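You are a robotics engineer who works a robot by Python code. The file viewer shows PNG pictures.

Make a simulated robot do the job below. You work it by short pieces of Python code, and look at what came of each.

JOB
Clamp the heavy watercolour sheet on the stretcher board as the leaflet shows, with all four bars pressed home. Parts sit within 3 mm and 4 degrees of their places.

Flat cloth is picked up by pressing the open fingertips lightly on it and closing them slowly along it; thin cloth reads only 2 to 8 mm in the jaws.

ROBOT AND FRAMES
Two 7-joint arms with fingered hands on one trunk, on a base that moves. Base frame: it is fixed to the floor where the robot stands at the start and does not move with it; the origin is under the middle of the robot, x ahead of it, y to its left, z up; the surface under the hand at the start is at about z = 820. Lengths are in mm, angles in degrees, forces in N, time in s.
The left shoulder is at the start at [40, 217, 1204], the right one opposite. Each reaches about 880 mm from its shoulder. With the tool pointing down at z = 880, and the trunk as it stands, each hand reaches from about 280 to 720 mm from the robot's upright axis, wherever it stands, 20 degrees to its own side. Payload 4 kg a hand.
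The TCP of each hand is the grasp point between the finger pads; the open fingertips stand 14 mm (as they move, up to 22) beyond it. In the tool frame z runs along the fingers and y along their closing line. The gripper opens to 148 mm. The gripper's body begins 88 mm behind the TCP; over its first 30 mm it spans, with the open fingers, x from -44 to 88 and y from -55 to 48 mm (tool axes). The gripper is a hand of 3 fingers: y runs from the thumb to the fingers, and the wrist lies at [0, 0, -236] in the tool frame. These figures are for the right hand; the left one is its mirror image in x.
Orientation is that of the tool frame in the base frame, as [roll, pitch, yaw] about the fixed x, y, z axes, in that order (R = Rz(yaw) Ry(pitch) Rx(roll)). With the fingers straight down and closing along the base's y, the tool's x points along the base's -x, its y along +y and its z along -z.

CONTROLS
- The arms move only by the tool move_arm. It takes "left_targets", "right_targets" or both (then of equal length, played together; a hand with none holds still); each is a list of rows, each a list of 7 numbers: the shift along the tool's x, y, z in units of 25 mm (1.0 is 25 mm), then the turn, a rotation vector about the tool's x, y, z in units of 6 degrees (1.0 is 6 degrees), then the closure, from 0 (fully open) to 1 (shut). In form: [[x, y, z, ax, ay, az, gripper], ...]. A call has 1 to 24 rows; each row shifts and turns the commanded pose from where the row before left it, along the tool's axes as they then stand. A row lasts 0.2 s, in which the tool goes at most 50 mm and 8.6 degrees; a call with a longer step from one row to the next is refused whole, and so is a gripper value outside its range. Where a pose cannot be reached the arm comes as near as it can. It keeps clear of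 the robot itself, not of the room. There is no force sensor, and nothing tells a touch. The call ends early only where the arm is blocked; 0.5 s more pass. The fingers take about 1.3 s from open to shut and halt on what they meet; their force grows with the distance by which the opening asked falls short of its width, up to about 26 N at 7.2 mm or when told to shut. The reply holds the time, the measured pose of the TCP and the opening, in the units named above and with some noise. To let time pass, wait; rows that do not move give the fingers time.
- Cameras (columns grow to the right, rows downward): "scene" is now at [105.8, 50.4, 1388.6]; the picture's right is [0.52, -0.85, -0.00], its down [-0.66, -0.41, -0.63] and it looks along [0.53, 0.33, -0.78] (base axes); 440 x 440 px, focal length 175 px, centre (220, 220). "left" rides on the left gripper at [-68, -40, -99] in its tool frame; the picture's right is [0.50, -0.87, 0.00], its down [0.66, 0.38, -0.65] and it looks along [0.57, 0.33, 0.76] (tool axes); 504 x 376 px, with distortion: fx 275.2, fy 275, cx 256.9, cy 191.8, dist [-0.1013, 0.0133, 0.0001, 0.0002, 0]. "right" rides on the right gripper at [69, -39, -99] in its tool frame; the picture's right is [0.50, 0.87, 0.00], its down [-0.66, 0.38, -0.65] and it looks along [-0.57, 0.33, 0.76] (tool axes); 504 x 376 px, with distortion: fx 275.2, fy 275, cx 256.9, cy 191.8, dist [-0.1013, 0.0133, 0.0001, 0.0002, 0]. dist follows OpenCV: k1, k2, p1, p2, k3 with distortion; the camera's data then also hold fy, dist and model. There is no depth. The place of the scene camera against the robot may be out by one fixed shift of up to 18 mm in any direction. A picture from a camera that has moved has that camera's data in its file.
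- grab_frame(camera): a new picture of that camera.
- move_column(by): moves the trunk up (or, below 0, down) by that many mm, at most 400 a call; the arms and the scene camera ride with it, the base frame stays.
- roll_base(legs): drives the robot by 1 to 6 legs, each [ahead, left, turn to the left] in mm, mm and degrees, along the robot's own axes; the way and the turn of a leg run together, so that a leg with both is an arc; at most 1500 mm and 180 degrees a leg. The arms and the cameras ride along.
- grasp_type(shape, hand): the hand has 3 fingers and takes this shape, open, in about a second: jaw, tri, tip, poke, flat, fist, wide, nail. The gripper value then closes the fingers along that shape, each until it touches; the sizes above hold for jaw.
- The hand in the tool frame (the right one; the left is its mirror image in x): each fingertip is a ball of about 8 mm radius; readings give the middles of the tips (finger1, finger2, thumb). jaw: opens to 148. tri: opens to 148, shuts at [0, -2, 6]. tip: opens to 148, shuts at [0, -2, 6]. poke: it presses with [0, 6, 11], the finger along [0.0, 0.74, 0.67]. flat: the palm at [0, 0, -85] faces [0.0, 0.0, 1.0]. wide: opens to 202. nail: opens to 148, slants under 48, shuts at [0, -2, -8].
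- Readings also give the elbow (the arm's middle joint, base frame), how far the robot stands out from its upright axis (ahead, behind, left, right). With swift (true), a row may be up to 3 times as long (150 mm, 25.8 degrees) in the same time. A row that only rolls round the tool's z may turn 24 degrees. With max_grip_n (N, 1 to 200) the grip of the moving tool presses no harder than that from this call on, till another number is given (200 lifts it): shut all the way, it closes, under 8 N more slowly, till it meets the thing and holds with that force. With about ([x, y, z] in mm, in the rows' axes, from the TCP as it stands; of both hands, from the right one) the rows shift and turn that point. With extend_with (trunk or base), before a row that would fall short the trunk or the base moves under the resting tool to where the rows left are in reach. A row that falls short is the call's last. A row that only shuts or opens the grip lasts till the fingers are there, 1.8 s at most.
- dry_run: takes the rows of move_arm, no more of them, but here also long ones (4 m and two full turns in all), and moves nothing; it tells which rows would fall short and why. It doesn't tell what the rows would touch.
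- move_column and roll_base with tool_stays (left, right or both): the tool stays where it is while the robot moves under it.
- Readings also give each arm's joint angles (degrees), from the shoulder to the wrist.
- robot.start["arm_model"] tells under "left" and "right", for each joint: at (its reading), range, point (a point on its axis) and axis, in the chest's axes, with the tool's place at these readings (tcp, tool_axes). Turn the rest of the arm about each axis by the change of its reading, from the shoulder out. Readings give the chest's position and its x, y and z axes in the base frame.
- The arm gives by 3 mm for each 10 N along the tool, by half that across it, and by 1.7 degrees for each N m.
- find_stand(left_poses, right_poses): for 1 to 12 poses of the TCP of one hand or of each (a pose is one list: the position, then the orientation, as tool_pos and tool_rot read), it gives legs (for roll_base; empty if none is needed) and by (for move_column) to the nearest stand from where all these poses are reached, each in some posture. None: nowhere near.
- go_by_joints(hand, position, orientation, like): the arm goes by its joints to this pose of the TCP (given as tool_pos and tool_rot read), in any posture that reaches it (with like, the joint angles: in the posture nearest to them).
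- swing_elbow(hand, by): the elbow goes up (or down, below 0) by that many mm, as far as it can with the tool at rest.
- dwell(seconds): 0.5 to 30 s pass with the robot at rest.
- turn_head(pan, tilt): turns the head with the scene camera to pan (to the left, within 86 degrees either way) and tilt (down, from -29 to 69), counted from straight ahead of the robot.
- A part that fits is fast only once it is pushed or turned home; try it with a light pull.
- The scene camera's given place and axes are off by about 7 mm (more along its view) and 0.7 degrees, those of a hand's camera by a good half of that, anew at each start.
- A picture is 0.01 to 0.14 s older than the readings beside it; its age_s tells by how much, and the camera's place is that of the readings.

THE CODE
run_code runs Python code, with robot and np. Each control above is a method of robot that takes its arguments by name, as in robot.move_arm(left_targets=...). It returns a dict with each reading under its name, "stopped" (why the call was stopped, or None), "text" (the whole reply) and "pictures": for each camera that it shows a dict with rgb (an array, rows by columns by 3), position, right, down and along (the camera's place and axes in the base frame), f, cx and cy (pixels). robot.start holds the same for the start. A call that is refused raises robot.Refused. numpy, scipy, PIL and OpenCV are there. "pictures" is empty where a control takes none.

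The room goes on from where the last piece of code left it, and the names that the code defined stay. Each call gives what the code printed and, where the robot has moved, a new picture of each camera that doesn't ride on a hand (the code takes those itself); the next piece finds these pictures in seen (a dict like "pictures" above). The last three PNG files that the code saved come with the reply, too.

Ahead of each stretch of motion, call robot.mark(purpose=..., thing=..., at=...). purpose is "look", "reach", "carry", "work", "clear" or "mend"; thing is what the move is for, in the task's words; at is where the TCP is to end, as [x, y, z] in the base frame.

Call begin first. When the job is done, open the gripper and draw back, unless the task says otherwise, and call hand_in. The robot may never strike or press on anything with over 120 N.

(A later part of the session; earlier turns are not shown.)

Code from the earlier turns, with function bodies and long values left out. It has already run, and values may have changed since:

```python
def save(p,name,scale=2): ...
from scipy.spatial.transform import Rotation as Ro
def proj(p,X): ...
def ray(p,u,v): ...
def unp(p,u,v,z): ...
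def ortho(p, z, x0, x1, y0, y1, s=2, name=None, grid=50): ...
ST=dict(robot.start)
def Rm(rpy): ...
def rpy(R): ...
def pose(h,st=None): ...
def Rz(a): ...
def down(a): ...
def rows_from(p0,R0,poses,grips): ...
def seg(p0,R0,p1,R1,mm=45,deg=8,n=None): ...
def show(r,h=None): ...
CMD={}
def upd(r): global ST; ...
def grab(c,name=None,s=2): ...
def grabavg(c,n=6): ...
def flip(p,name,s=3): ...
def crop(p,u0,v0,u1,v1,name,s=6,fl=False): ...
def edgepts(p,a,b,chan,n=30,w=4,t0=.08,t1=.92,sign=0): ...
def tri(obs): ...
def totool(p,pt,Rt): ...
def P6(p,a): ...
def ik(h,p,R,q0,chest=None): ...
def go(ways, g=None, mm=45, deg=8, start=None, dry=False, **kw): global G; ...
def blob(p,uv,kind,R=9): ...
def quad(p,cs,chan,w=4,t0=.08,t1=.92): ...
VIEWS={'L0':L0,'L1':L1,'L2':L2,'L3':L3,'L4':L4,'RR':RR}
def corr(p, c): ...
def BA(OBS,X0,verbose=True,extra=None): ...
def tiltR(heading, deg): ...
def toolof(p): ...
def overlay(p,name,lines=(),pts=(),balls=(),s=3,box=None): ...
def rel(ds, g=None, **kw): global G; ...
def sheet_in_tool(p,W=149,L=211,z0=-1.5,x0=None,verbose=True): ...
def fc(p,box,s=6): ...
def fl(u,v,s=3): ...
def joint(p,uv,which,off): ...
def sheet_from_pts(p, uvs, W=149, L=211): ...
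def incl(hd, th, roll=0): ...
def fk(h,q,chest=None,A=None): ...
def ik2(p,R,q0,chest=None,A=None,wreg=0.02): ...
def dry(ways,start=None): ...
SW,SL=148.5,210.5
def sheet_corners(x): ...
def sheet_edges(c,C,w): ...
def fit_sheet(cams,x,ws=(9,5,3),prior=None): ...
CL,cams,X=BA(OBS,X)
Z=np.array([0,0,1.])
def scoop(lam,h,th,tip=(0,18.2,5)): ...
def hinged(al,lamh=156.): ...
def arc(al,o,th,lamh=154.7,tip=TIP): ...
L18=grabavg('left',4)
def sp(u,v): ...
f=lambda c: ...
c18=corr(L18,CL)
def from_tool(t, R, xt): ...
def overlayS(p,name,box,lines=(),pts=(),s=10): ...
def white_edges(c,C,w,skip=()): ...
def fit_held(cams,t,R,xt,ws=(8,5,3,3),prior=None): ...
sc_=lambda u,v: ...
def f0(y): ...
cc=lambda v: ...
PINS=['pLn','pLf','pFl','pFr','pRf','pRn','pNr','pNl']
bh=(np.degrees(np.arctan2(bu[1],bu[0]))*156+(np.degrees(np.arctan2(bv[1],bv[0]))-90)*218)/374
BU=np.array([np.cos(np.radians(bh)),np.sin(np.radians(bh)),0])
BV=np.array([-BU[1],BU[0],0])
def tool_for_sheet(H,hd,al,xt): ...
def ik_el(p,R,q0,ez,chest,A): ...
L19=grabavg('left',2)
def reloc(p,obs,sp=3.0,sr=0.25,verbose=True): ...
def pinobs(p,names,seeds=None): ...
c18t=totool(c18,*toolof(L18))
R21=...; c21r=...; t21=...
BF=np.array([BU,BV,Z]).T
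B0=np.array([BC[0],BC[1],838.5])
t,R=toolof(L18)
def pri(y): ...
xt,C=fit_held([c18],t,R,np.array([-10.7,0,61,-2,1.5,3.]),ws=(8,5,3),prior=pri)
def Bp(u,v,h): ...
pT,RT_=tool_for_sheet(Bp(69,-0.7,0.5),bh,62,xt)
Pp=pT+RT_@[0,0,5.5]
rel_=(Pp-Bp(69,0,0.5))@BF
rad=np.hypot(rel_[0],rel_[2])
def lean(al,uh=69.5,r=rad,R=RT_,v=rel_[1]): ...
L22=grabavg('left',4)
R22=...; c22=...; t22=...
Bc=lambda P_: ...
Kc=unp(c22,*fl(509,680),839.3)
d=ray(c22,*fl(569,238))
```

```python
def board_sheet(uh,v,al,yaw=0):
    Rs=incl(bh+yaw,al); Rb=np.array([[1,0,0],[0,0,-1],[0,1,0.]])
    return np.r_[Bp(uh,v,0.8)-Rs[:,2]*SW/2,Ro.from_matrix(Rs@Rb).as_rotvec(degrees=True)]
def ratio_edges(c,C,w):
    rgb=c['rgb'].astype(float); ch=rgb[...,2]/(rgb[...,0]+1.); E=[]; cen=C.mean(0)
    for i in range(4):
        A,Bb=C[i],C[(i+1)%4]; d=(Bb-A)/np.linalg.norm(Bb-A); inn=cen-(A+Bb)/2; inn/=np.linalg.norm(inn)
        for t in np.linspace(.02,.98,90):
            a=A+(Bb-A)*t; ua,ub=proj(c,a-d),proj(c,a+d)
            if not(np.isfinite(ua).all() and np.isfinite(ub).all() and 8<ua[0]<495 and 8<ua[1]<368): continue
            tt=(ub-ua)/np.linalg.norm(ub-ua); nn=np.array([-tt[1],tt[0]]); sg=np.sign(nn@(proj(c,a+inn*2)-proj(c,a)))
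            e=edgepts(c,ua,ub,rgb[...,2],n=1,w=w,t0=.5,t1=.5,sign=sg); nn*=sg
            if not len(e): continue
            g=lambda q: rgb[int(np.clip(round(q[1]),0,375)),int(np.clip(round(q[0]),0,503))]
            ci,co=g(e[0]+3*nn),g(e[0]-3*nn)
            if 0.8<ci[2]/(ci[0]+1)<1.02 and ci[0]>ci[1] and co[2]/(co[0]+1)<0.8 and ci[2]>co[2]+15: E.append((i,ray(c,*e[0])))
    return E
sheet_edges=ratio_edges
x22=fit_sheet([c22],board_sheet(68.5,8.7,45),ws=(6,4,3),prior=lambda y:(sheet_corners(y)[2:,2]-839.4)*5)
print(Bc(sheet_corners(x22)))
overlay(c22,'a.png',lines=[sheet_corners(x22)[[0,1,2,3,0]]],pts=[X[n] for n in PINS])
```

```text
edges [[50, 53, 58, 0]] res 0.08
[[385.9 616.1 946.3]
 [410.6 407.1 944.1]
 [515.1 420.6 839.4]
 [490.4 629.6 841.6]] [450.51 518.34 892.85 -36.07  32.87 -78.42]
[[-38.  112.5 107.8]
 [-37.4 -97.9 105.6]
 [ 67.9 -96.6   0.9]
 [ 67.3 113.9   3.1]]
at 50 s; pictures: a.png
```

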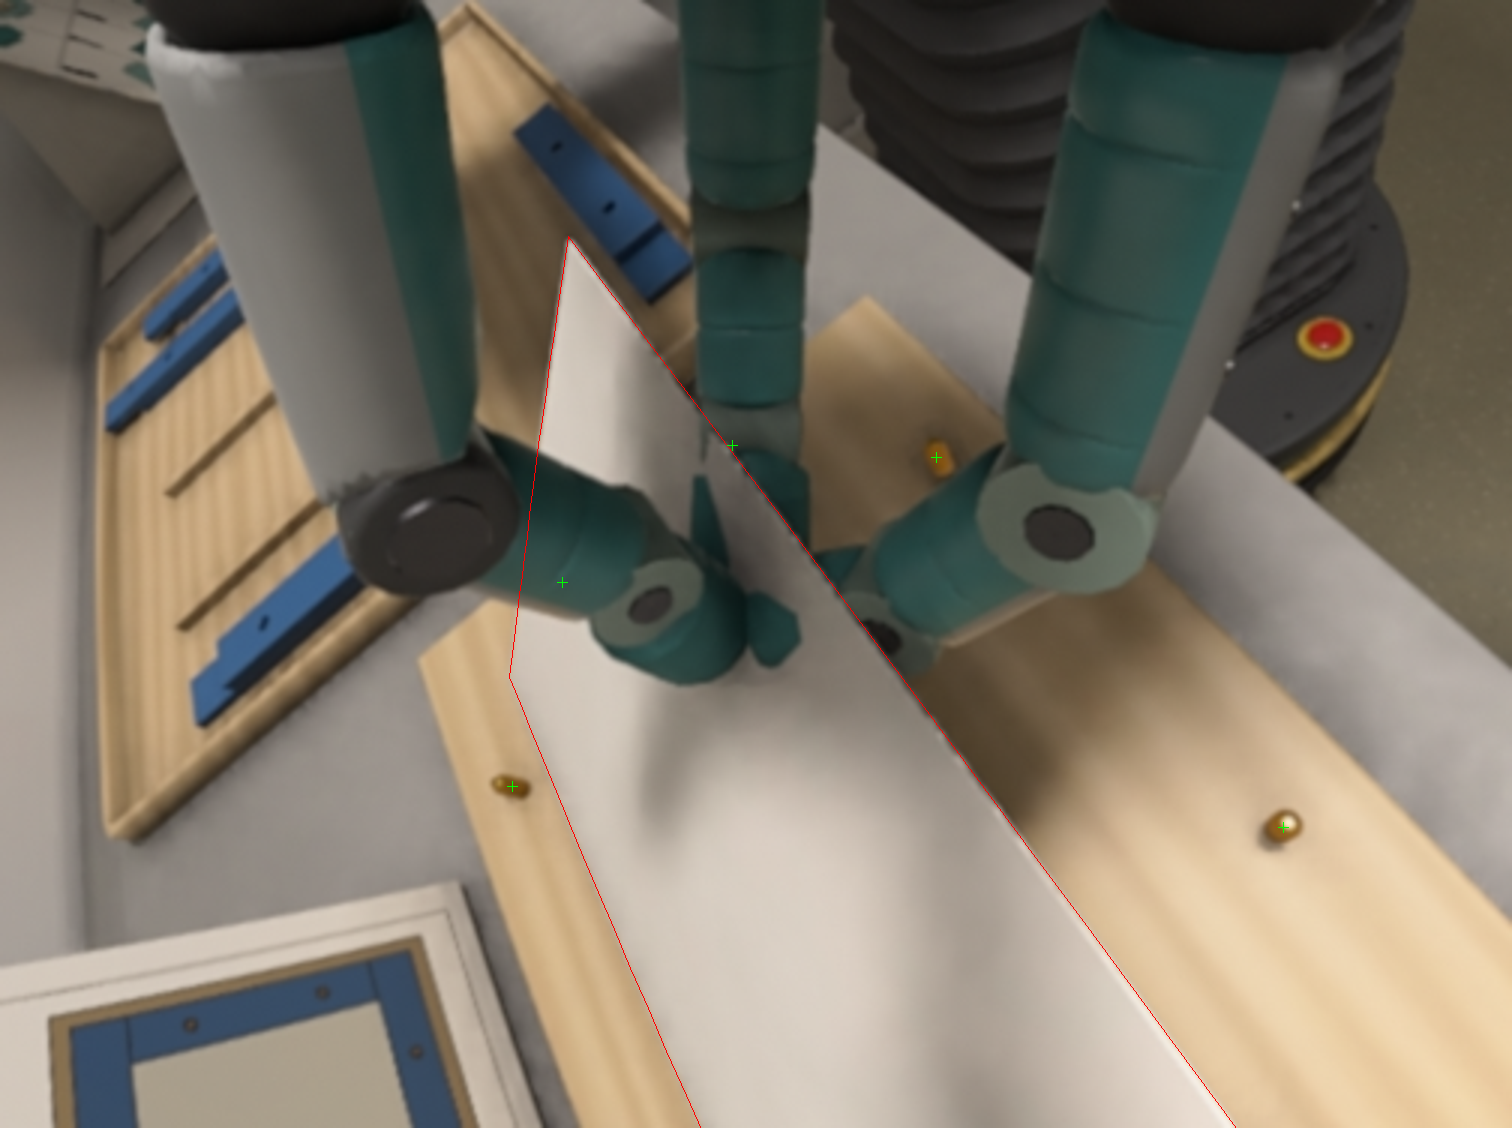

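```python
def shiftw(ds,**kw):
    p,R=CMD['left']; return rel([tuple(R.T@np.array(d[:3],float))+tuple(d[3:]) for d in ds],**kw)
shiftw([-4.3*BV+2*BU,-4.2*BV+3*BU],max_grip_n=15)
L23=grabavg('left',4)
c23,t23,R23=reloc(L23,pinobs(L23,['pFr','pNr','pNl','S1f','S2r']))
x23=fit_sheet([c23],board_sheet(73,0,45),ws=(8,4,3),prior=lambda y:(sheet_corners(y)[2:,2]-839.4)*5)
print(Bc(sheet_corners(x23)),'tool',Bc(t23))
overlay(c23,'a.png',lines=[sheet_corners(x23)[[0,1,2,3,0]]],pts=[X[n] for n in PINS])
```

```text
stopped None; time 51.5; left_tool_pos [415.3, 488.3, 935.6]; left_tool_rot [-151.3, 0.3, -80.5]; left_width 0.6; left_fingertips [[-5.8, 4.4, 5.1], [5.2, 3.9, 5.1], [0.2, -7.4, 5.1]]; left_joint angles [70.8, -6.5, 84.2, 123.4, 80.4, 139.5, -150.5]; left_elbow [386.0, 208.0, 1088.5]; robot x, y, heading [0.2, -0.2, 0.4]; chest position [4.7, 1.1, 1205.0]; 
cmd [415.7 486.8 935.7] [-151.4    0.6  -80.7]
reloc shift [-0.6  1.3 -1.9] rot [-0.14  0.28  0.35] res 3.21 5
edges [[51, 54, 58, 0]] res 0.11
[[387.4 609.6 944.7]
 [416.5 401.2 944.7]
 [520.2 415.6 839.4]
 [491.2 624.1 839.4]] [453.81 512.62 892.05 -37.    32.2  -77.48]
[[ -37.3  105.9  106.2]
 [ -32.4 -104.5  106.2]
 [  72.4 -102.1    0.9]
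 [  67.5  108.4    0.9]] tool [-23.7 -17.5  95.5]
at 51 s; pictures: scene, a.png
```

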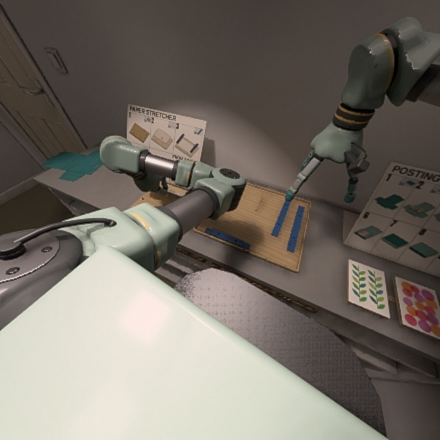

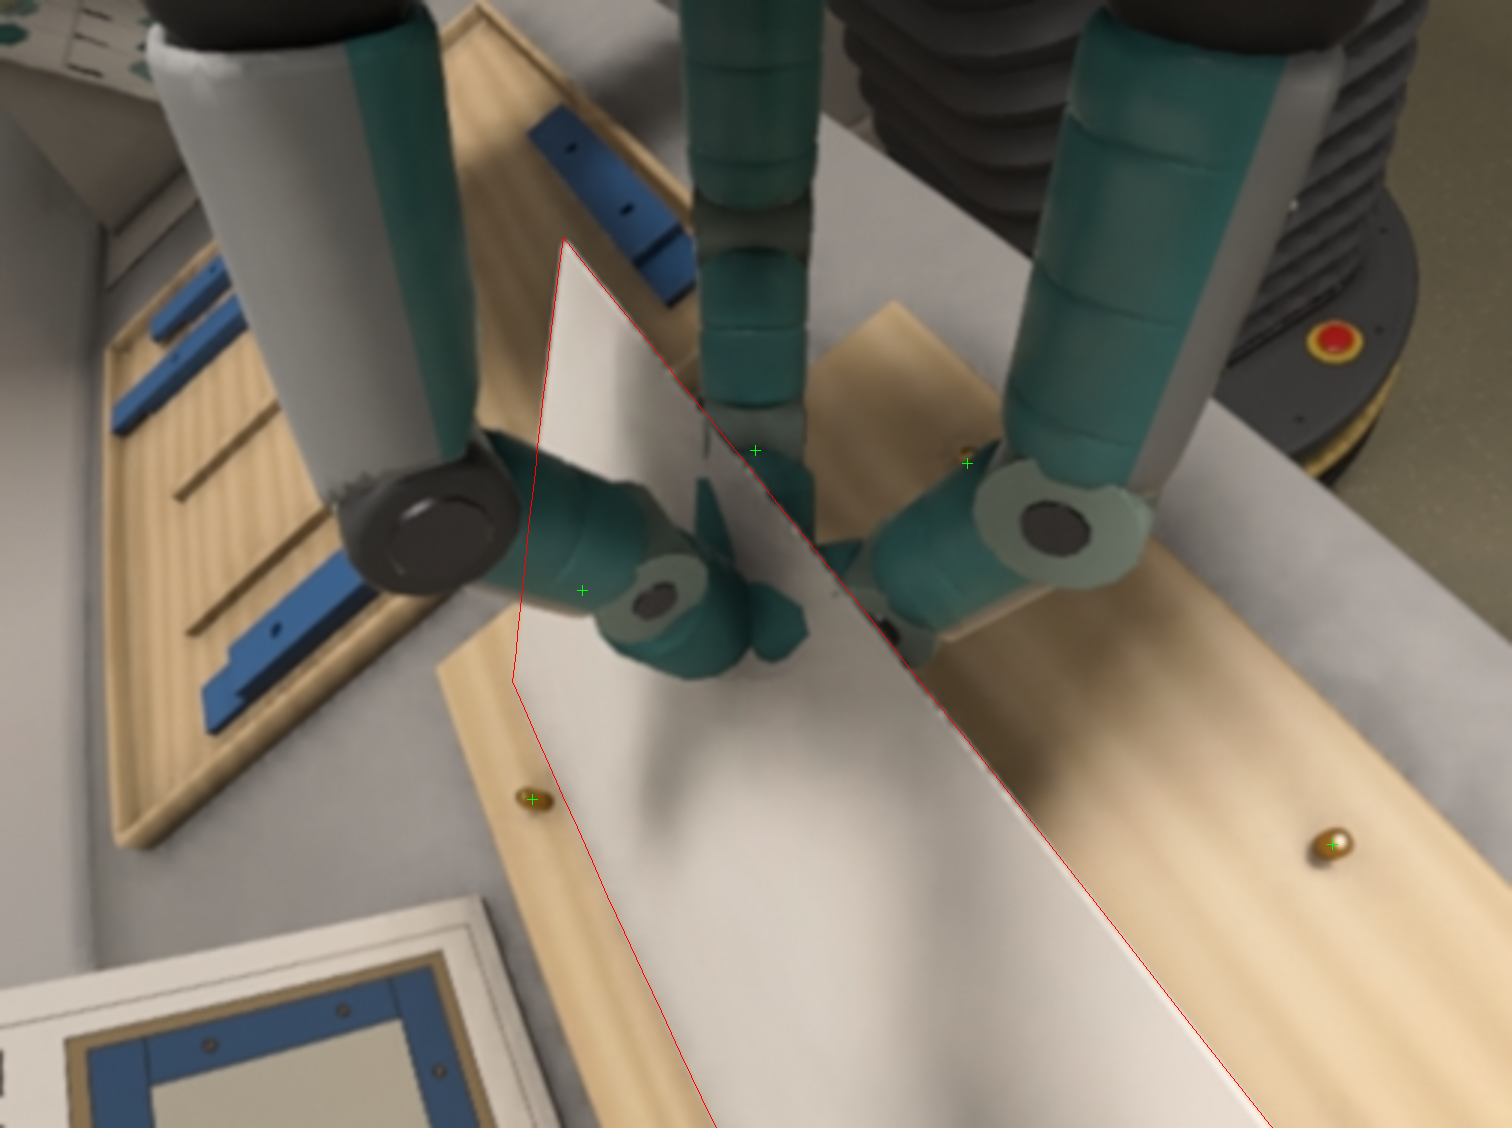

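```python
X['cFR']=Bp(99.3,-129.7,0); X['cNR']=Bp(-100,-130,0)
c23,t23,R23=reloc(L23,pinobs(L23,['pFr','pNl','S1f','S2r'])+[(X['cFR'],np.array(fl(436,669))),(X['cNR'],np.array(fl(895,298)))])
x23=fit_sheet([c23],board_sheet(72,1,45),ws=(8,4,3),prior=lambda y:(sheet_corners(y)[2:,2]-839.4)*5)
print(Bc(sheet_corners(x23)),'tool',Bc(t23))
```

```text
reloc shift [0.6 0.6 0. ] rot [-0.09 -0.19  0.16] res 0.51 6
edges [[50, 55, 58, 0]] res 0.08
[[388.5 610.5 947.5]
 [417.4 402.  947.4]
 [520.2 416.3 841.2]
 [491.3 624.8 841.3]] [454.34 513.42 894.32 -37.39  32.62 -77.4 ]
[[ -36.1  106.7  109. ]
 [ -31.3 -103.8  108.9]
 [  72.4 -101.4    2.7]
 [  67.7  109.1    2.8]] tool [-22.6 -18.3  97.4]
at 51 s; pictures: none, as the robot has not moved
```

```python
robot.mark(purpose='carry',thing='watercolour sheet',at=Bp(-72,-18,30).tolist())
shiftw([2.2*BU-0.4*BV,2.0*BU],max_grip_n=5)
pc,Rc=CMD['left']
off=Bc(t23)+[4.2,-0.4,0]-Bc(pc); print('true minus commanded',off)
st=(pc+BF@off,Rc)
Rr=Rc@incl(bh,62).T   # keep the small skew of the grip
def laypose(al,s,th,tip,vv=-18.5,uh=75.3):
    a=np.radians(al); sg=np.radians(th-20)
    e=np.array([uh-SW*np.cos(a),SW*np.sin(a)])
    b=e-(8*np.array([np.sin(sg),np.cos(sg)])+s*np.array([-np.cos(sg),np.sin(sg)]))
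    R=incl(bh,th); return (Bp(b[0],vv,b[1])-R@np.array(tip),R)
print(Bc(st[0]),Bc(laypose(44,15,62,(0,4,5.5))[0]))
T30=(0,15,6)
w=[(st[0]+st[1]@[0,-1,0],st[1],0.93),(*laypose(41,14,63,(0,12,6)),0.84),(*laypose(37,12.5,65,T30),0.782),(*laypose(32,11,67,T30),0.782),(*laypose(27,9.5,68,T30),0.782),(*laypose(22,8.5,68,T30),0.782)]
for x in w: print(Bc(x[0]))
go(w,start=st,mm=14)
L24=grabavg('left',4); flip(L24,'a.png')
```

```text
stopped None; time 52.6; left_tool_pos [418.3, 487.0, 935.0]; left_tool_rot [-151.4, 0.4, -80.5]; left_width 0.2; left_fingertips [[-6.5, 5.5, 6.8], [5.1, 4.8, 5.6], [0.3, -7.6, 5.6]]; left_joint angles [70.4, -6.7, 83.6, 122.8, 80.8, 139.3, -149.4]; left_elbow [385.5, 204.8, 1087.0]; robot x, y, heading [0.1, -0.2, 0.4]; chest position [4.7, 0.6, 1205.1]; 
cmd [419.9 486.9 935.7] [-151.4    0.6  -80.7]
true minus commanded [0.7 1.  0.2]
[-18.4 -18.7  97.4] [-24.8 -18.5  93.9]
[-17.5 -18.7  97.9]
[-24.  -18.5  92.8]
[-29.1 -18.5  86.7]
[-37.5 -18.5  76.6]
[-44.9 -18.5  66.2]
[-51.  -18.5  55.1]
stopped None; time 54.4; left_tool_pos [388.0, 485.0, 894.5]; left_tool_rot [-157.8, -0.1, -83.3]; left_width 44.8; left_fingertips [[-25.3, 15.1, 5.5], [25.7, 15.0, 6.0], [0.2, -30.2, 5.6]]; left_joint angles [67.0, -6.0, 86.9, 121.9, 79.7, 137.8, -153.2]; left_elbow [376.0, 211.6, 1066.3]; robot x, y, heading [0.2, -0.2, 0.4]; chest position [5.4, 1.8, 1205.3];
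at 54 s; pictures: scene, a.png
```

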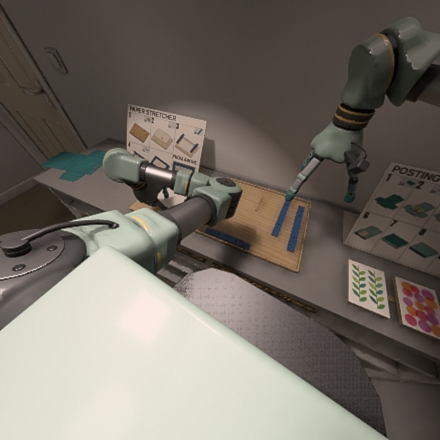

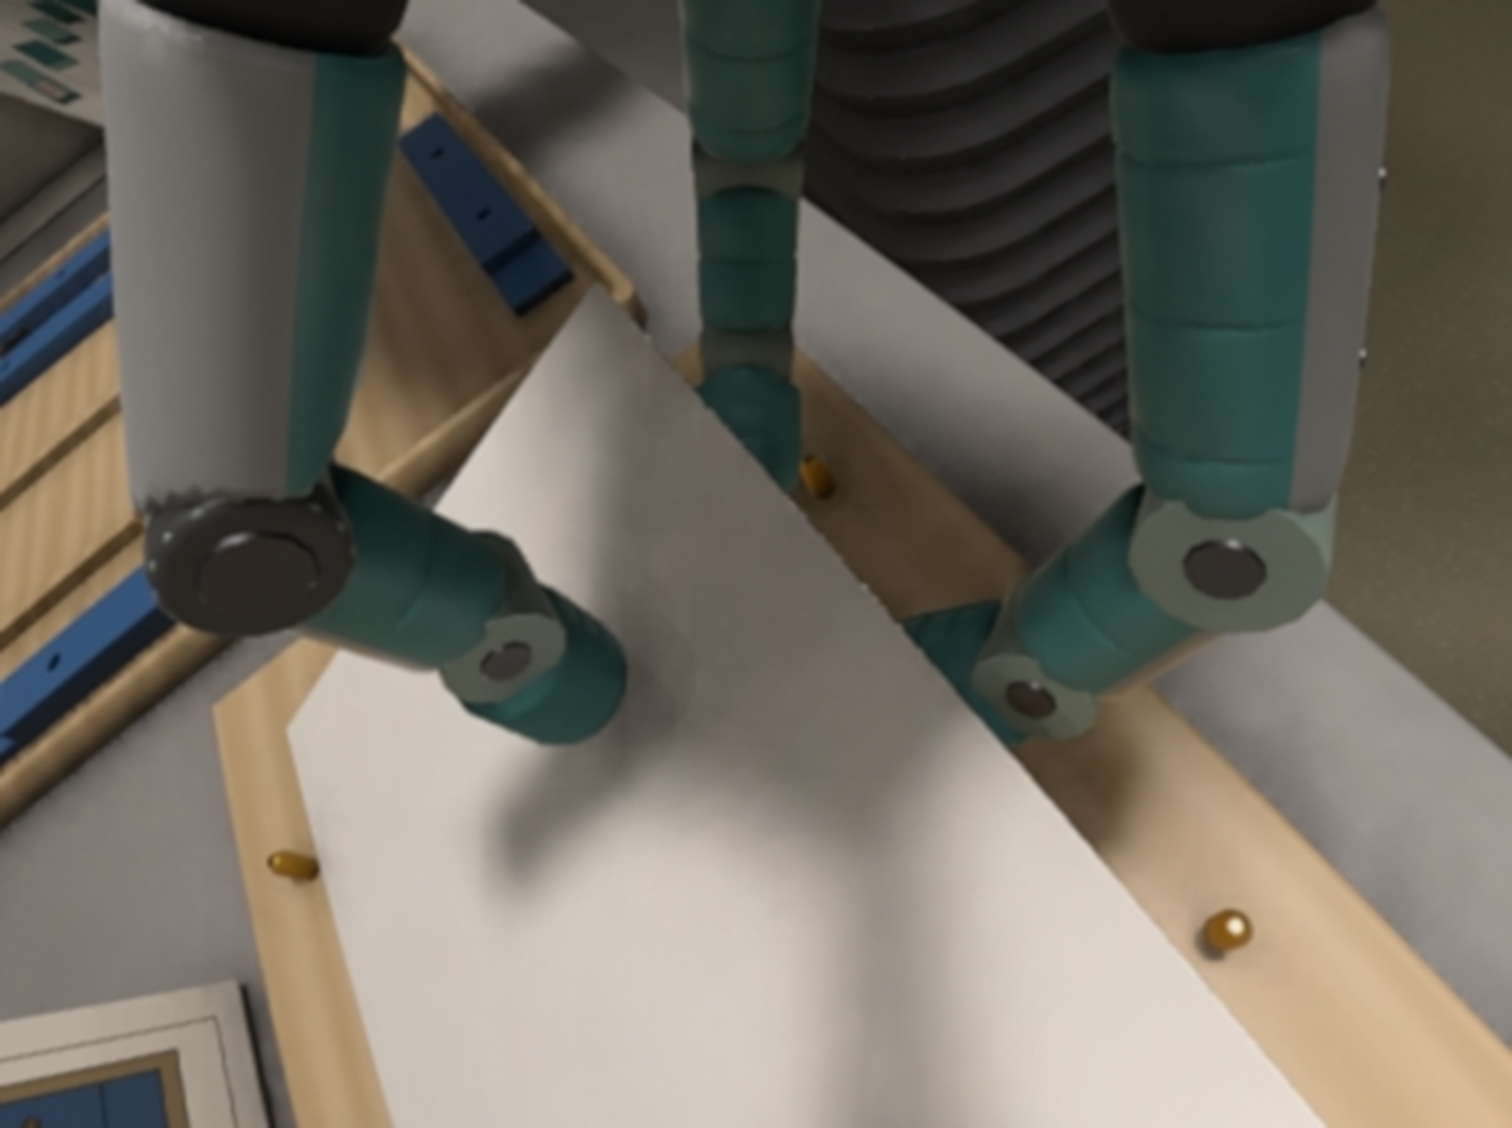

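```python
c24,t24,R24=reloc(L24,pinobs(L24,['pFr','pNl','pNr','S1f','S2r'],{'pFr':fl(293,865),'pNl':fl(1228,930),'pNr':fl(817,477),'S1f':fl(54,661),'S2r':fl(437,153)})+[(X['cFR'],np.array(fl(214,709)))])
x24=fit_sheet([c24],board_sheet(75,0,22),ws=(12,6,3),prior=lambda y:(sheet_corners(y)[2:,2]-839.4)*5)
print(Bc(sheet_corners(x24)),'tool',Bc(t24),[Bc(t24+R24@np.array(f)) for f in ST['left_fingertips']])
print([Bc(unp(c24,*fl(*uv),839.4)) for uv in [(288,730),(321,865),(393,1125)]])
overlay(c24,'a.png',lines=[sheet_corners(x24)[[0,1,2,3,0]]],pts=[X[n] for n in PINS])
```

```text
reloc shift [1.9 1.6 0.2] rot [-0.23 -0.08  0.09] res 0.74 6
edges [[45, 58, 44, 0]] res 0.06
[[361.1 608.5 894.1]
 [385.4 399.4 893.9]
 [522.9 415.5 839.9]
 [498.5 624.5 840.1]] [441.96 511.95 866.99 -17.35  15.52 -82.3 ]
[[ -63.6  107.8   55.6]
 [ -63.4 -102.7   55.4]
 [  75.  -102.5    1.4]
 [  74.8  108.     1.6]] tool [-50.9 -18.2  54.9] [array([-62.8,   7.1,  44.1]), array([-62.6, -43.9,  43.7]), array([-20.8, -18.4,  61.1])]
[array([  74.9, -102.4,    0.9]), array([ 75.1, -59.6,   0.9]), array([75.4,  3.4,  0.9])]
at 54 s; pictures: a.png
```

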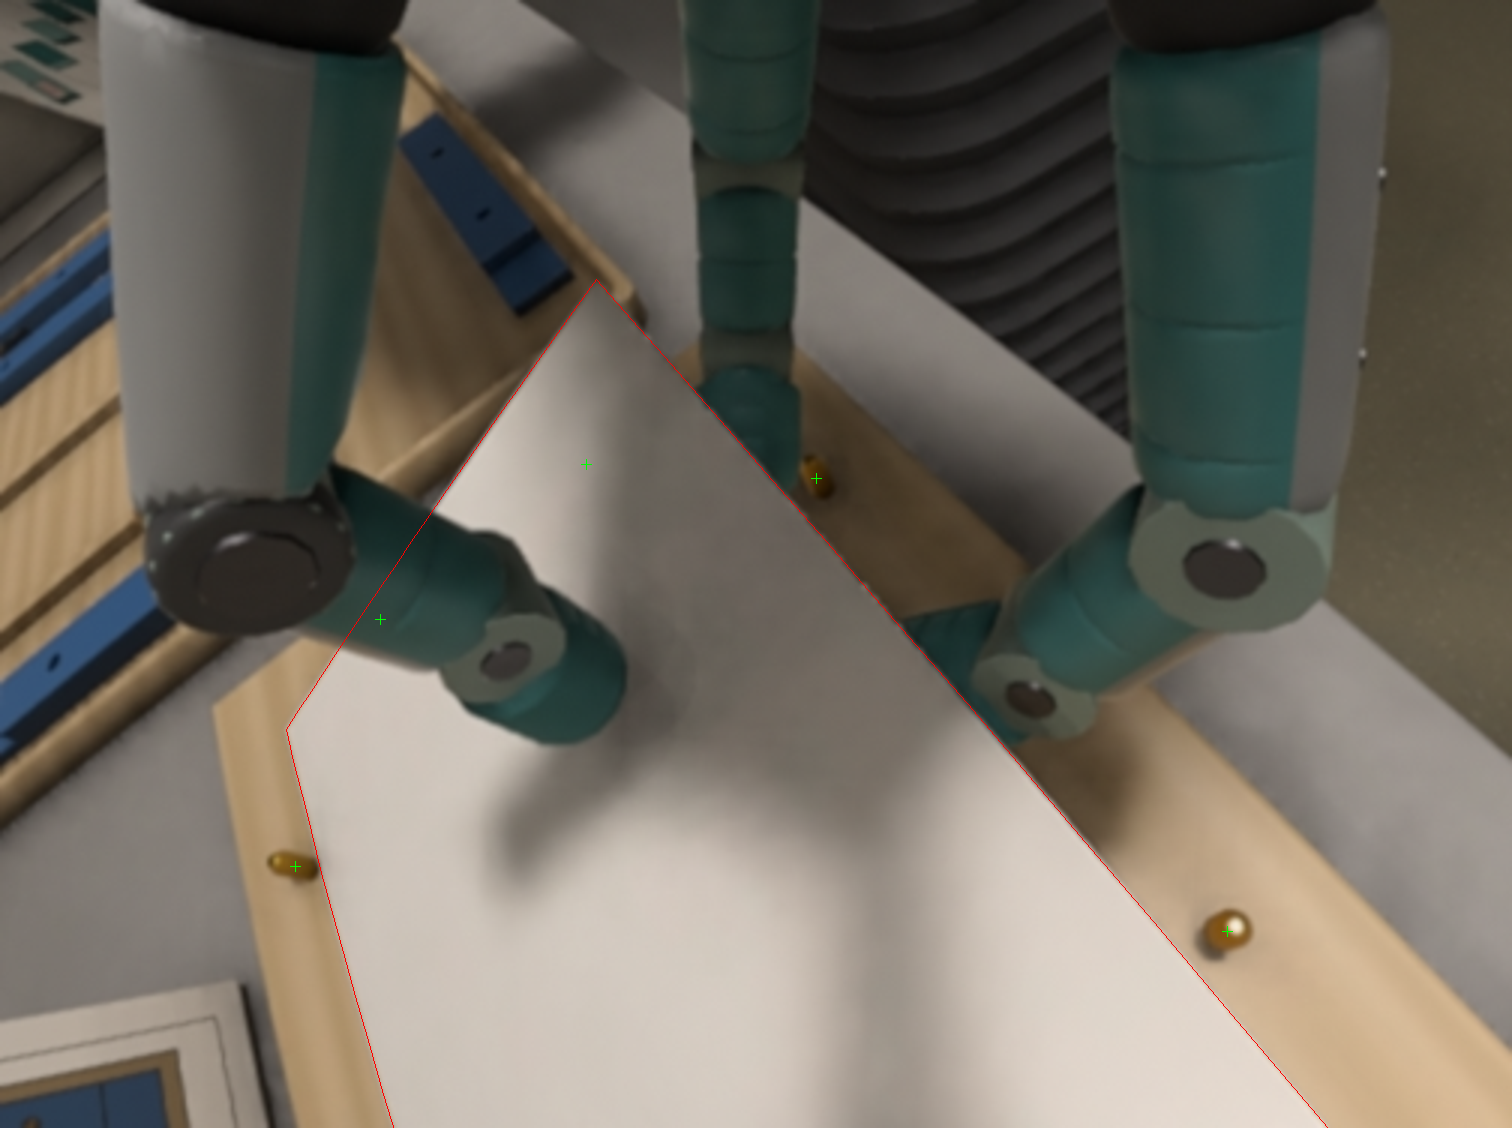

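```python
w=[laypose(21,9.5,68,T30,vv=-21.5),laypose(18,8.5,68,T30,vv=-22),laypose(15,7.5,68,T30,vv=-22),laypose(12,6.5,68,T30,vv=-22)]
go(w,start=(t24,R24),mm=14)
L25=grabavg('left',4); flip(L25,'a.png')
```

```text
stopped None; time 55.6; left_tool_pos [379.0, 480.4, 869.2]; left_tool_rot [-157.8, -0.1, -83.3]; left_width 44.9; left_fingertips [[-25.3, 15.1, 5.5], [25.7, 15.0, 6.0], [0.2, -30.2, 5.6]]; left_joint angles [63.2, -6.8, 88.2, 122.4, 84.0, 137.9, -152.6]; left_elbow [366.0, 207.2, 1041.9]; robot x, y, heading [0.2, -0.2, 0.4]; chest position [5.3, 1.8, 1205.3];
at 56 s; pictures: scene, a.png
```

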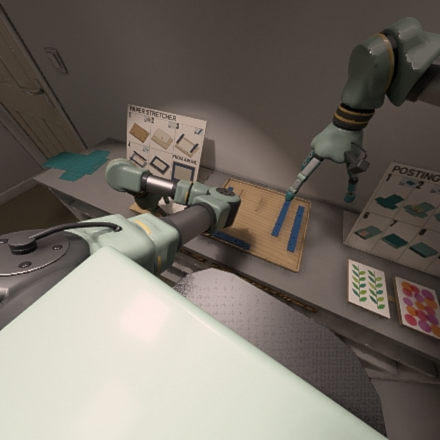

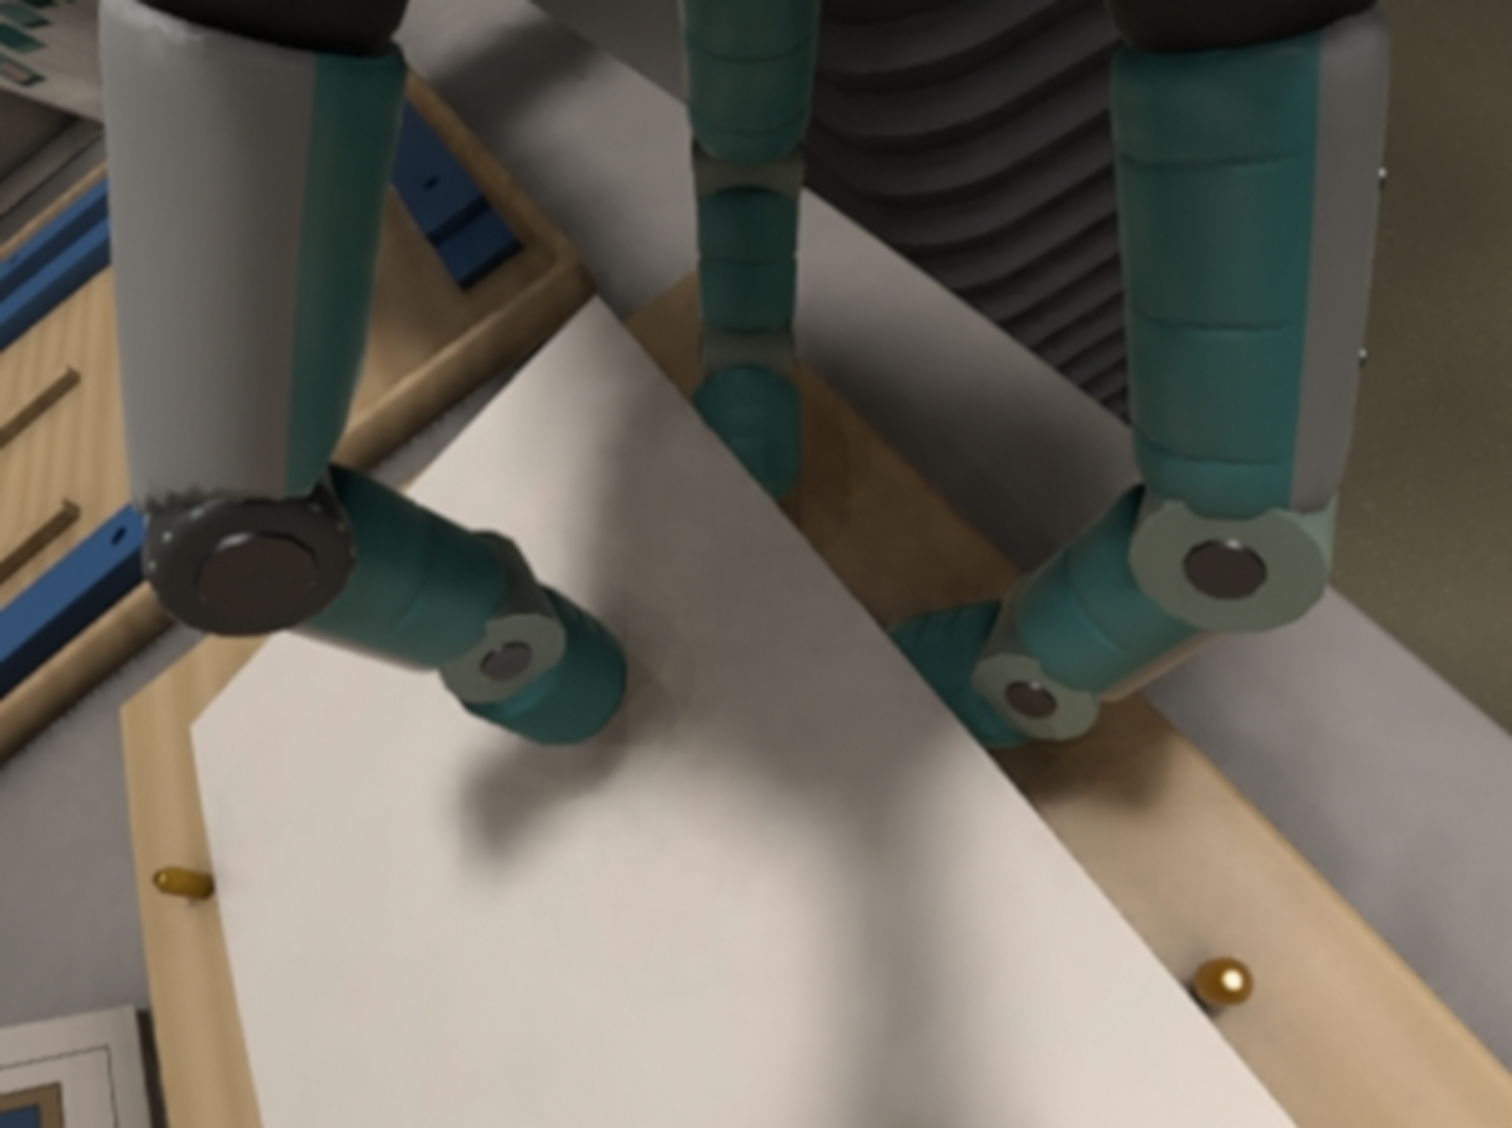

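```python
c25,t25,R25=reloc(L25,[(X['pFr'],np.array(fl(184,882))),(X['pNl'],np.array(fl(1224,982))),(X['S1n'],np.array(fl(118,535))),(X['cFR'],np.array(fl(119,709)))])
x25=fit_sheet([c25],board_sheet(75,1.5,12),ws=(12,6,3),prior=lambda y:(sheet_corners(y)[2:,2]-839.4)*5)
print(Bc(sheet_corners(x25)),'tool',Bc(t25),[Bc(t25+R25@np.array(f)) for f in ST['left_fingertips']])
print([Bc(unp(c25,*fl(*uv),839.4)) for uv in [(190,727),(218,885),(263,1125)]])
```

```text
reloc shift [ 2.1  1.6 -1.6] rot [-0.13  0.14  0.13] res 1.0 4
edges [[49, 41, 40, 0]] res 0.06
[[353.8 606.2 867.4]
 [378.2 397.1 867.4]
 [523.  414.  839.4]
 [498.7 623.1 839.4]] [438.43 510.1  853.38  -8.87   7.9  -83.08]
[[ -71.   106.4   28.9]
 [ -70.8 -104.1   28.9]
 [  75.  -104.     0.9]
 [  74.8  106.5    0.9]] tool [-60.5 -21.1  30.1] [array([-72.3,   4.1,  19.1]), array([-72. , -46.9,  18.9]), array([-30.4, -21.3,  36.4])]
[array([  74.9, -103.9,    0.9]), array([ 74.2, -58.1,   0.9]), array([74.7, -6. ,  0.9])]
at 56 s; pictures: none, as the robot has not moved
```

```python
R68=incl(bh,68)
def ballat(u,v,h,R=R68,tip=T30): return (Bp(u,v,h)-R@np.array(tip),R)
go([ballat(-73.5,-21,15),ballat(-76,-20.5,12.5),ballat(-78.5,-20.5,11.5),ballat(-81,-20.5,10.8),ballat(-84,-20.5,10.5)],start=(t25,R25),mm=14)
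robot.mark(purpose='clear',thing='watercolour sheet',at=ballat(-92,-22,45)[0].tolist())
go([ballat(-88,-20.5,16),ballat(-92,-22,45)],start=CMD['left'],mm=20)
L26=grabavg('left',4); flip(L26,'a.png')
```

```text
stopped None; time 57.1; left_tool_pos [365.7, 478.8, 860.6]; left_tool_rot [-158.6, 0.2, -83.2]; left_width 44.8; left_fingertips [[-25.3, 15.1, 5.5], [25.7, 15.0, 6.0], [0.2, -30.2, 5.6]]; left_joint angles [62.0, -6.8, 89.5, 123.4, 84.6, 138.0, -154.1]; left_elbow [359.9, 205.3, 1036.8]; robot x, y, heading [0.2, -0.2, 0.4]; chest position [5.3, 1.7, 1205.3]; 
stopped None; time 58.4; left_tool_pos [358.3, 475.9, 897.1]; left_tool_rot [-158.6, 0.2, -83.3]; left_width 44.8; left_fingertips [[-25.3, 15.1, 5.5], [25.7, 15.0, 6.0], [0.2, -30.2, 5.6]]; left_joint angles [71.6, -5.7, 92.0, 127.5, 77.2, 135.0, -160.7]; left_elbow [388.9, 213.5, 1087.5]; robot x, y, heading [0.2, -0.2, 0.4]; chest position [5.7, 0.7, 1203.8];
at 58 s; pictures: scene, a.png
```

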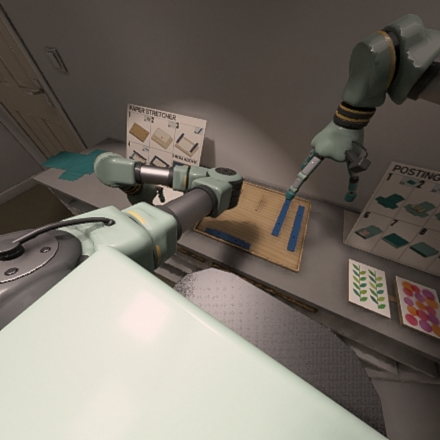

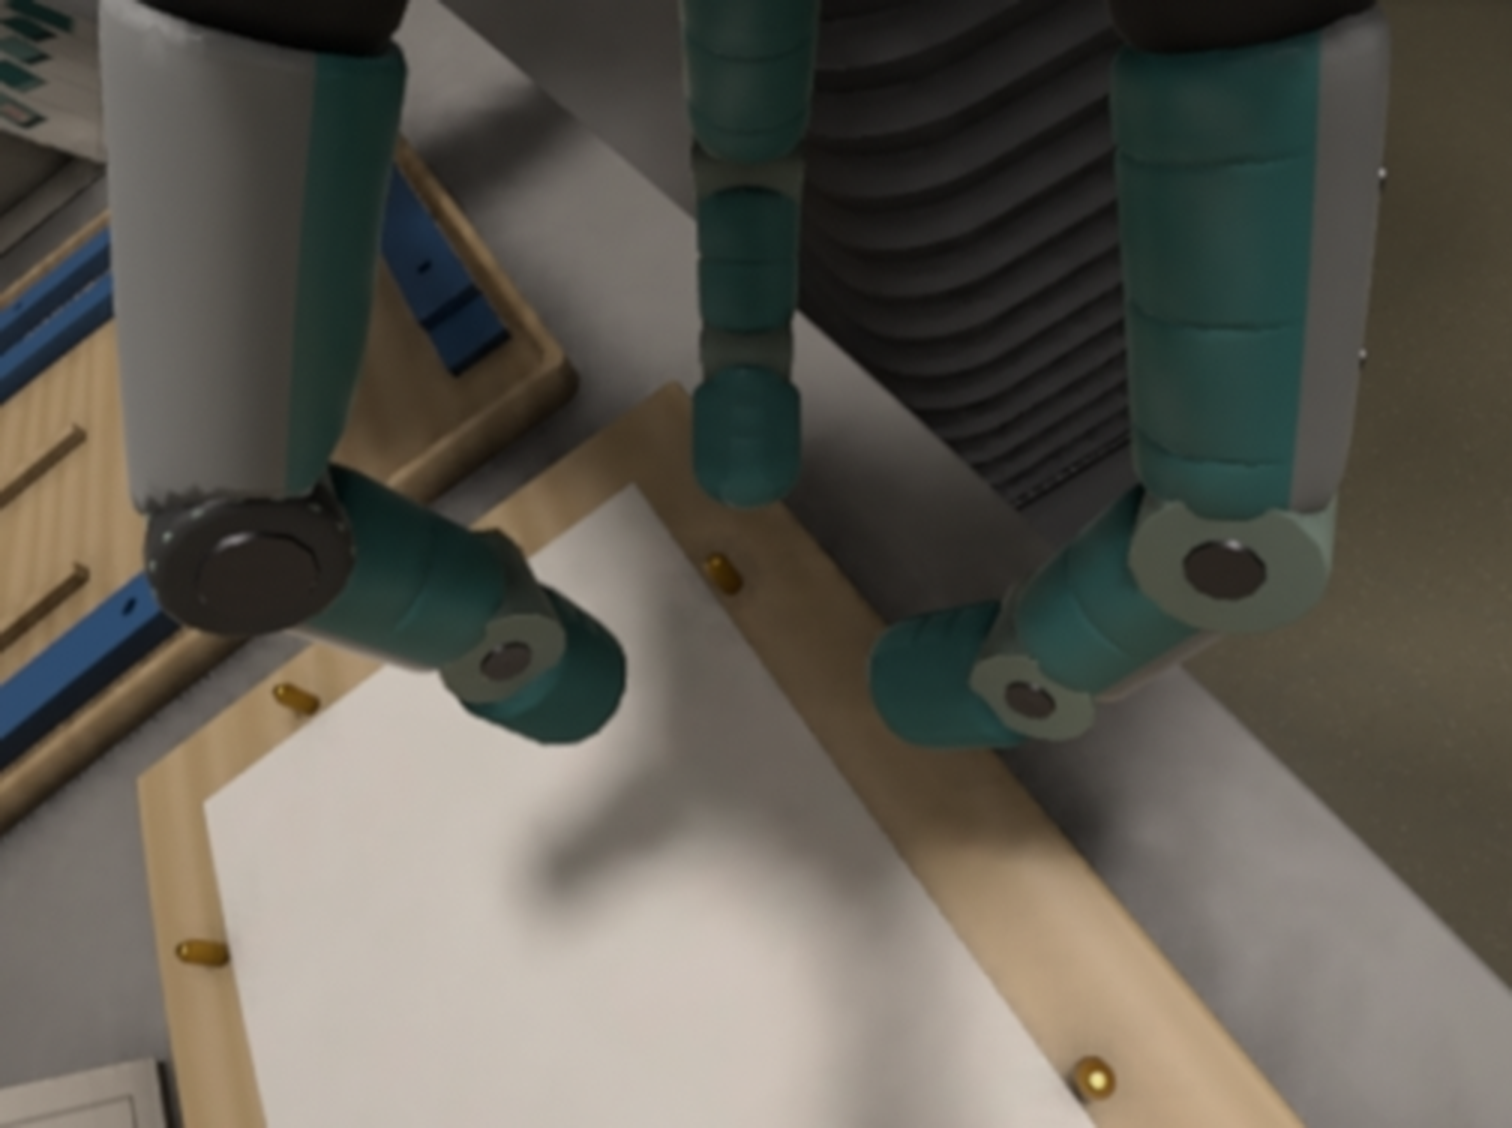

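```python
c26,t26,R26=reloc(L26,pinobs(L26,['pFr','pNl','pNr','pRf','S1n'],{'pFr':fl(203,952),'pNl':fl(1095,1078),'pNr':fl(723,574),'pRf':fl(296,698),'S1n':fl(128,606)})+[(X['cFR'],np.array(fl(137,779)))])
x26=fit_sheet([c26],board_sheet(75,1,0),ws=(8,4,3))
print(Bc(sheet_corners(x26)))
print([Bc(unp(c26,*fl(*uv),839.4)) for uv in [(204,802),(632,483),(1092,1127),(268,1127)]])
# pin height: base and tip rays against the pin's axis
for n,tip,base in (('pFr',(176,950),(229,955)),('pRf',(274,688),(318,708))):
    for uv in (tip,base):
        d=ray(c26,*fl(*uv)); o=c26['position']; s_=((X[n]-o)[:2]@d[:2])/(d[:2]@d[:2]); print(n,(o+s_*d).round(1),np.degrees(np.arccos(-d[2])).round())
VIEWS['L19']=L19
c19=corr(L19,CL); print('S2 holes',unp(c19,*fl(1354,711),835.5),unp(c19,*fl(1469,935),835.5))
ortho(cc('L4'),835.5,480,720,270,380,5,'a.png',grid=10)
ortho(c19,835.5,380,470,90,320,6,'b.png',grid=10)
```

```text
reloc shift [ 0.8  1.4 -1.3] rot [-0.2   0.01  0.04] res 0.65 6
edges [[72, 61, 35, 0]] res 0.04
[[351.1 605.4 839.3]
 [375.9 396.4 839.4]
 [523.3 413.8 839.6]
 [498.6 622.9 839.5]] [ 4.3722e+02  5.0961e+02  8.3945e+02  5.0000e-02 -6.0000e-02 -8.3250e+01]
[[ -73.8  105.9    0.8]
 [ -73.2 -104.6    0.9]
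 [  75.3 -104.2    1.1]
 [  74.7  106.3    1. ]]
[array([  75.1, -104.3,    0.9]), array([ -72.9, -104.6,    0.9]), array([-73.2,  66. ,   0.9]), array([ 74.9, -16.3,   0.9])]
pFr [521.2 458.  852.6] 52.0
pFr [521.1 457.7 837. ] 49.0
pRf [483.9 403.9 852.6] 52.0
pRf [483.9 403.9 836.4] 49.0
S2 holes [419.66296413 167.21945262 835.5       ] [411.31054263 237.01629674 835.5       ]
at 58 s; pictures: a.png, b.png
```

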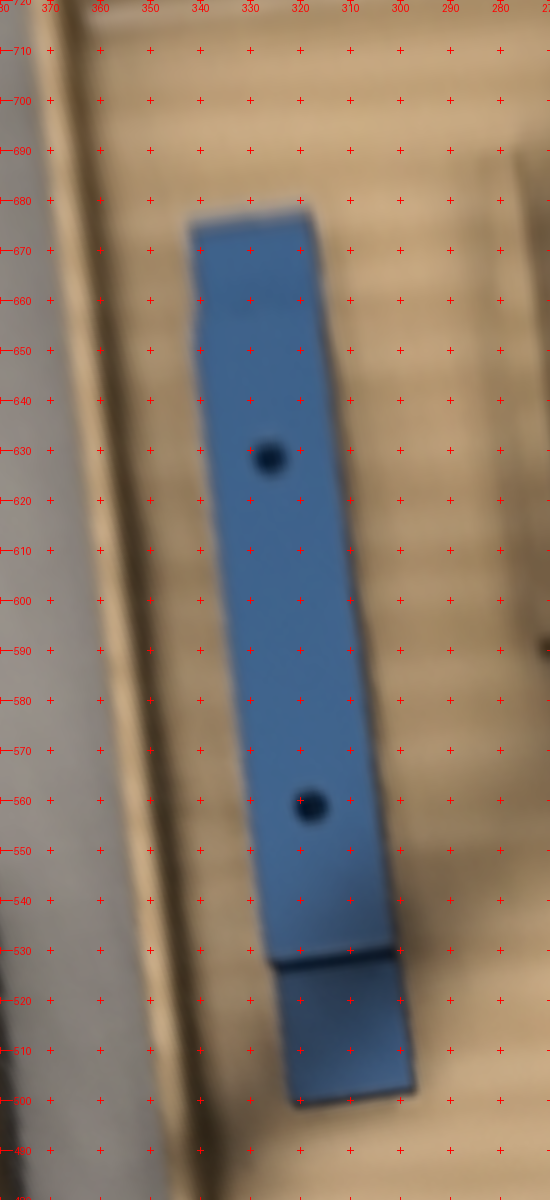

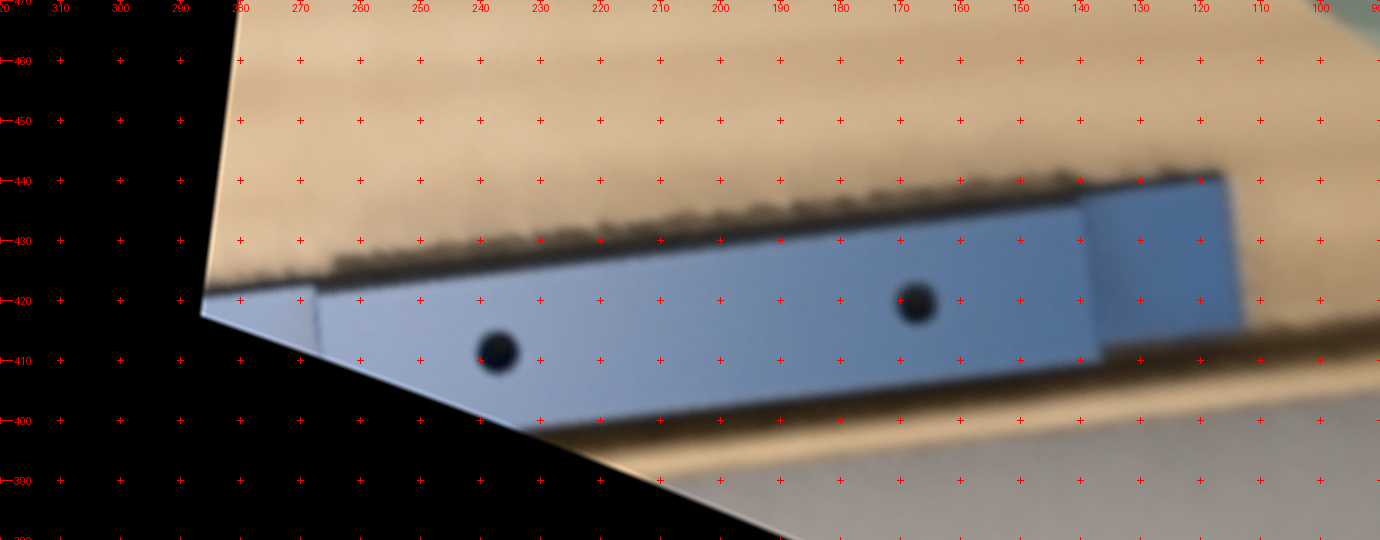

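```python
X['S2l']=np.array([412.4,237.2,835.5])
def barframe(a,b):
    c=(X[a]+X[b])/2; d=X[b]-X[a]; return c,np.degrees(np.arctan2(d[1],d[0]))
c,hb=barframe('S1n','S1f'); print(c,hb)
Rb=down(hb-180); pg=np.array([c[0],c[1],838.5])+Rb@[0,10.3,0]
robot.mark(purpose='reach',thing='short bar',at=pg.tolist())
gA=1-2*(34-8)/202
mid=seg(t26,R26,pg+[0,0,40],Rb,n=2)[0]
w=[(mid[0]+[0,0,35],mid[1],gA),(pg+[-12,8,55],Rb,gA),(pg+[0,0,30],Rb,gA)]
dry(w,start=(t26,R26)); go(w,start=(t26,R26),mm=35)
L27=grabavg('left',4); t,R=toolof(L27); c27=corr(L27,CL)
def barbox(c,hb,L,z=835.5):
    d=np.array([np.cos(np.radians(hb)),np.sin(np.radians(hb)),0]); n=np.array([-d[1],d[0],0]); c=np.array([c[0],c[1],z])
    return np.array([c+d*a*L/2+n*b*13 for a,b in [(-1,-1),(1,-1),(1,1),(-1,1),(-1,-1)]])
overlay(c27,'a.png',lines=[barbox(c,hb,130)],pts=[X['S1n'],X['S1f']],balls=[(t+R@np.array(f),8) for f in ST['left_fingertips']])
```

```text
[592.68471652 321.06206575 835.54683825] 6.702606280901131
every row is in reach
left fingertips at the last pose, as now bent (base frame): [[570.0, 293.0, 863.0], [621.0, 299.0, 863.0], [590.0, 341.0, 863.0]]
stopped None; time 62.5; left_tool_pos [592.2, 312.5, 867.9]; left_tool_rot [-179.8, -0.2, 6.7]; left_width 51.9; left_fingertips [[-29.5, 16.6, 6.3], [29.4, 16.5, 6.2], [0.4, -33.6, 6.3]]; left_joint angles [58.3, -11.3, 42.5, 69.7, 81.2, 141.5, 5.1]; left_elbow [360.4, 168.0, 1033.9]; robot x, y, heading [0.2, -0.2, 0.4]; chest position [7.7, -0.1, 1202.6];
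at 62 s; pictures: scene, a.png
```

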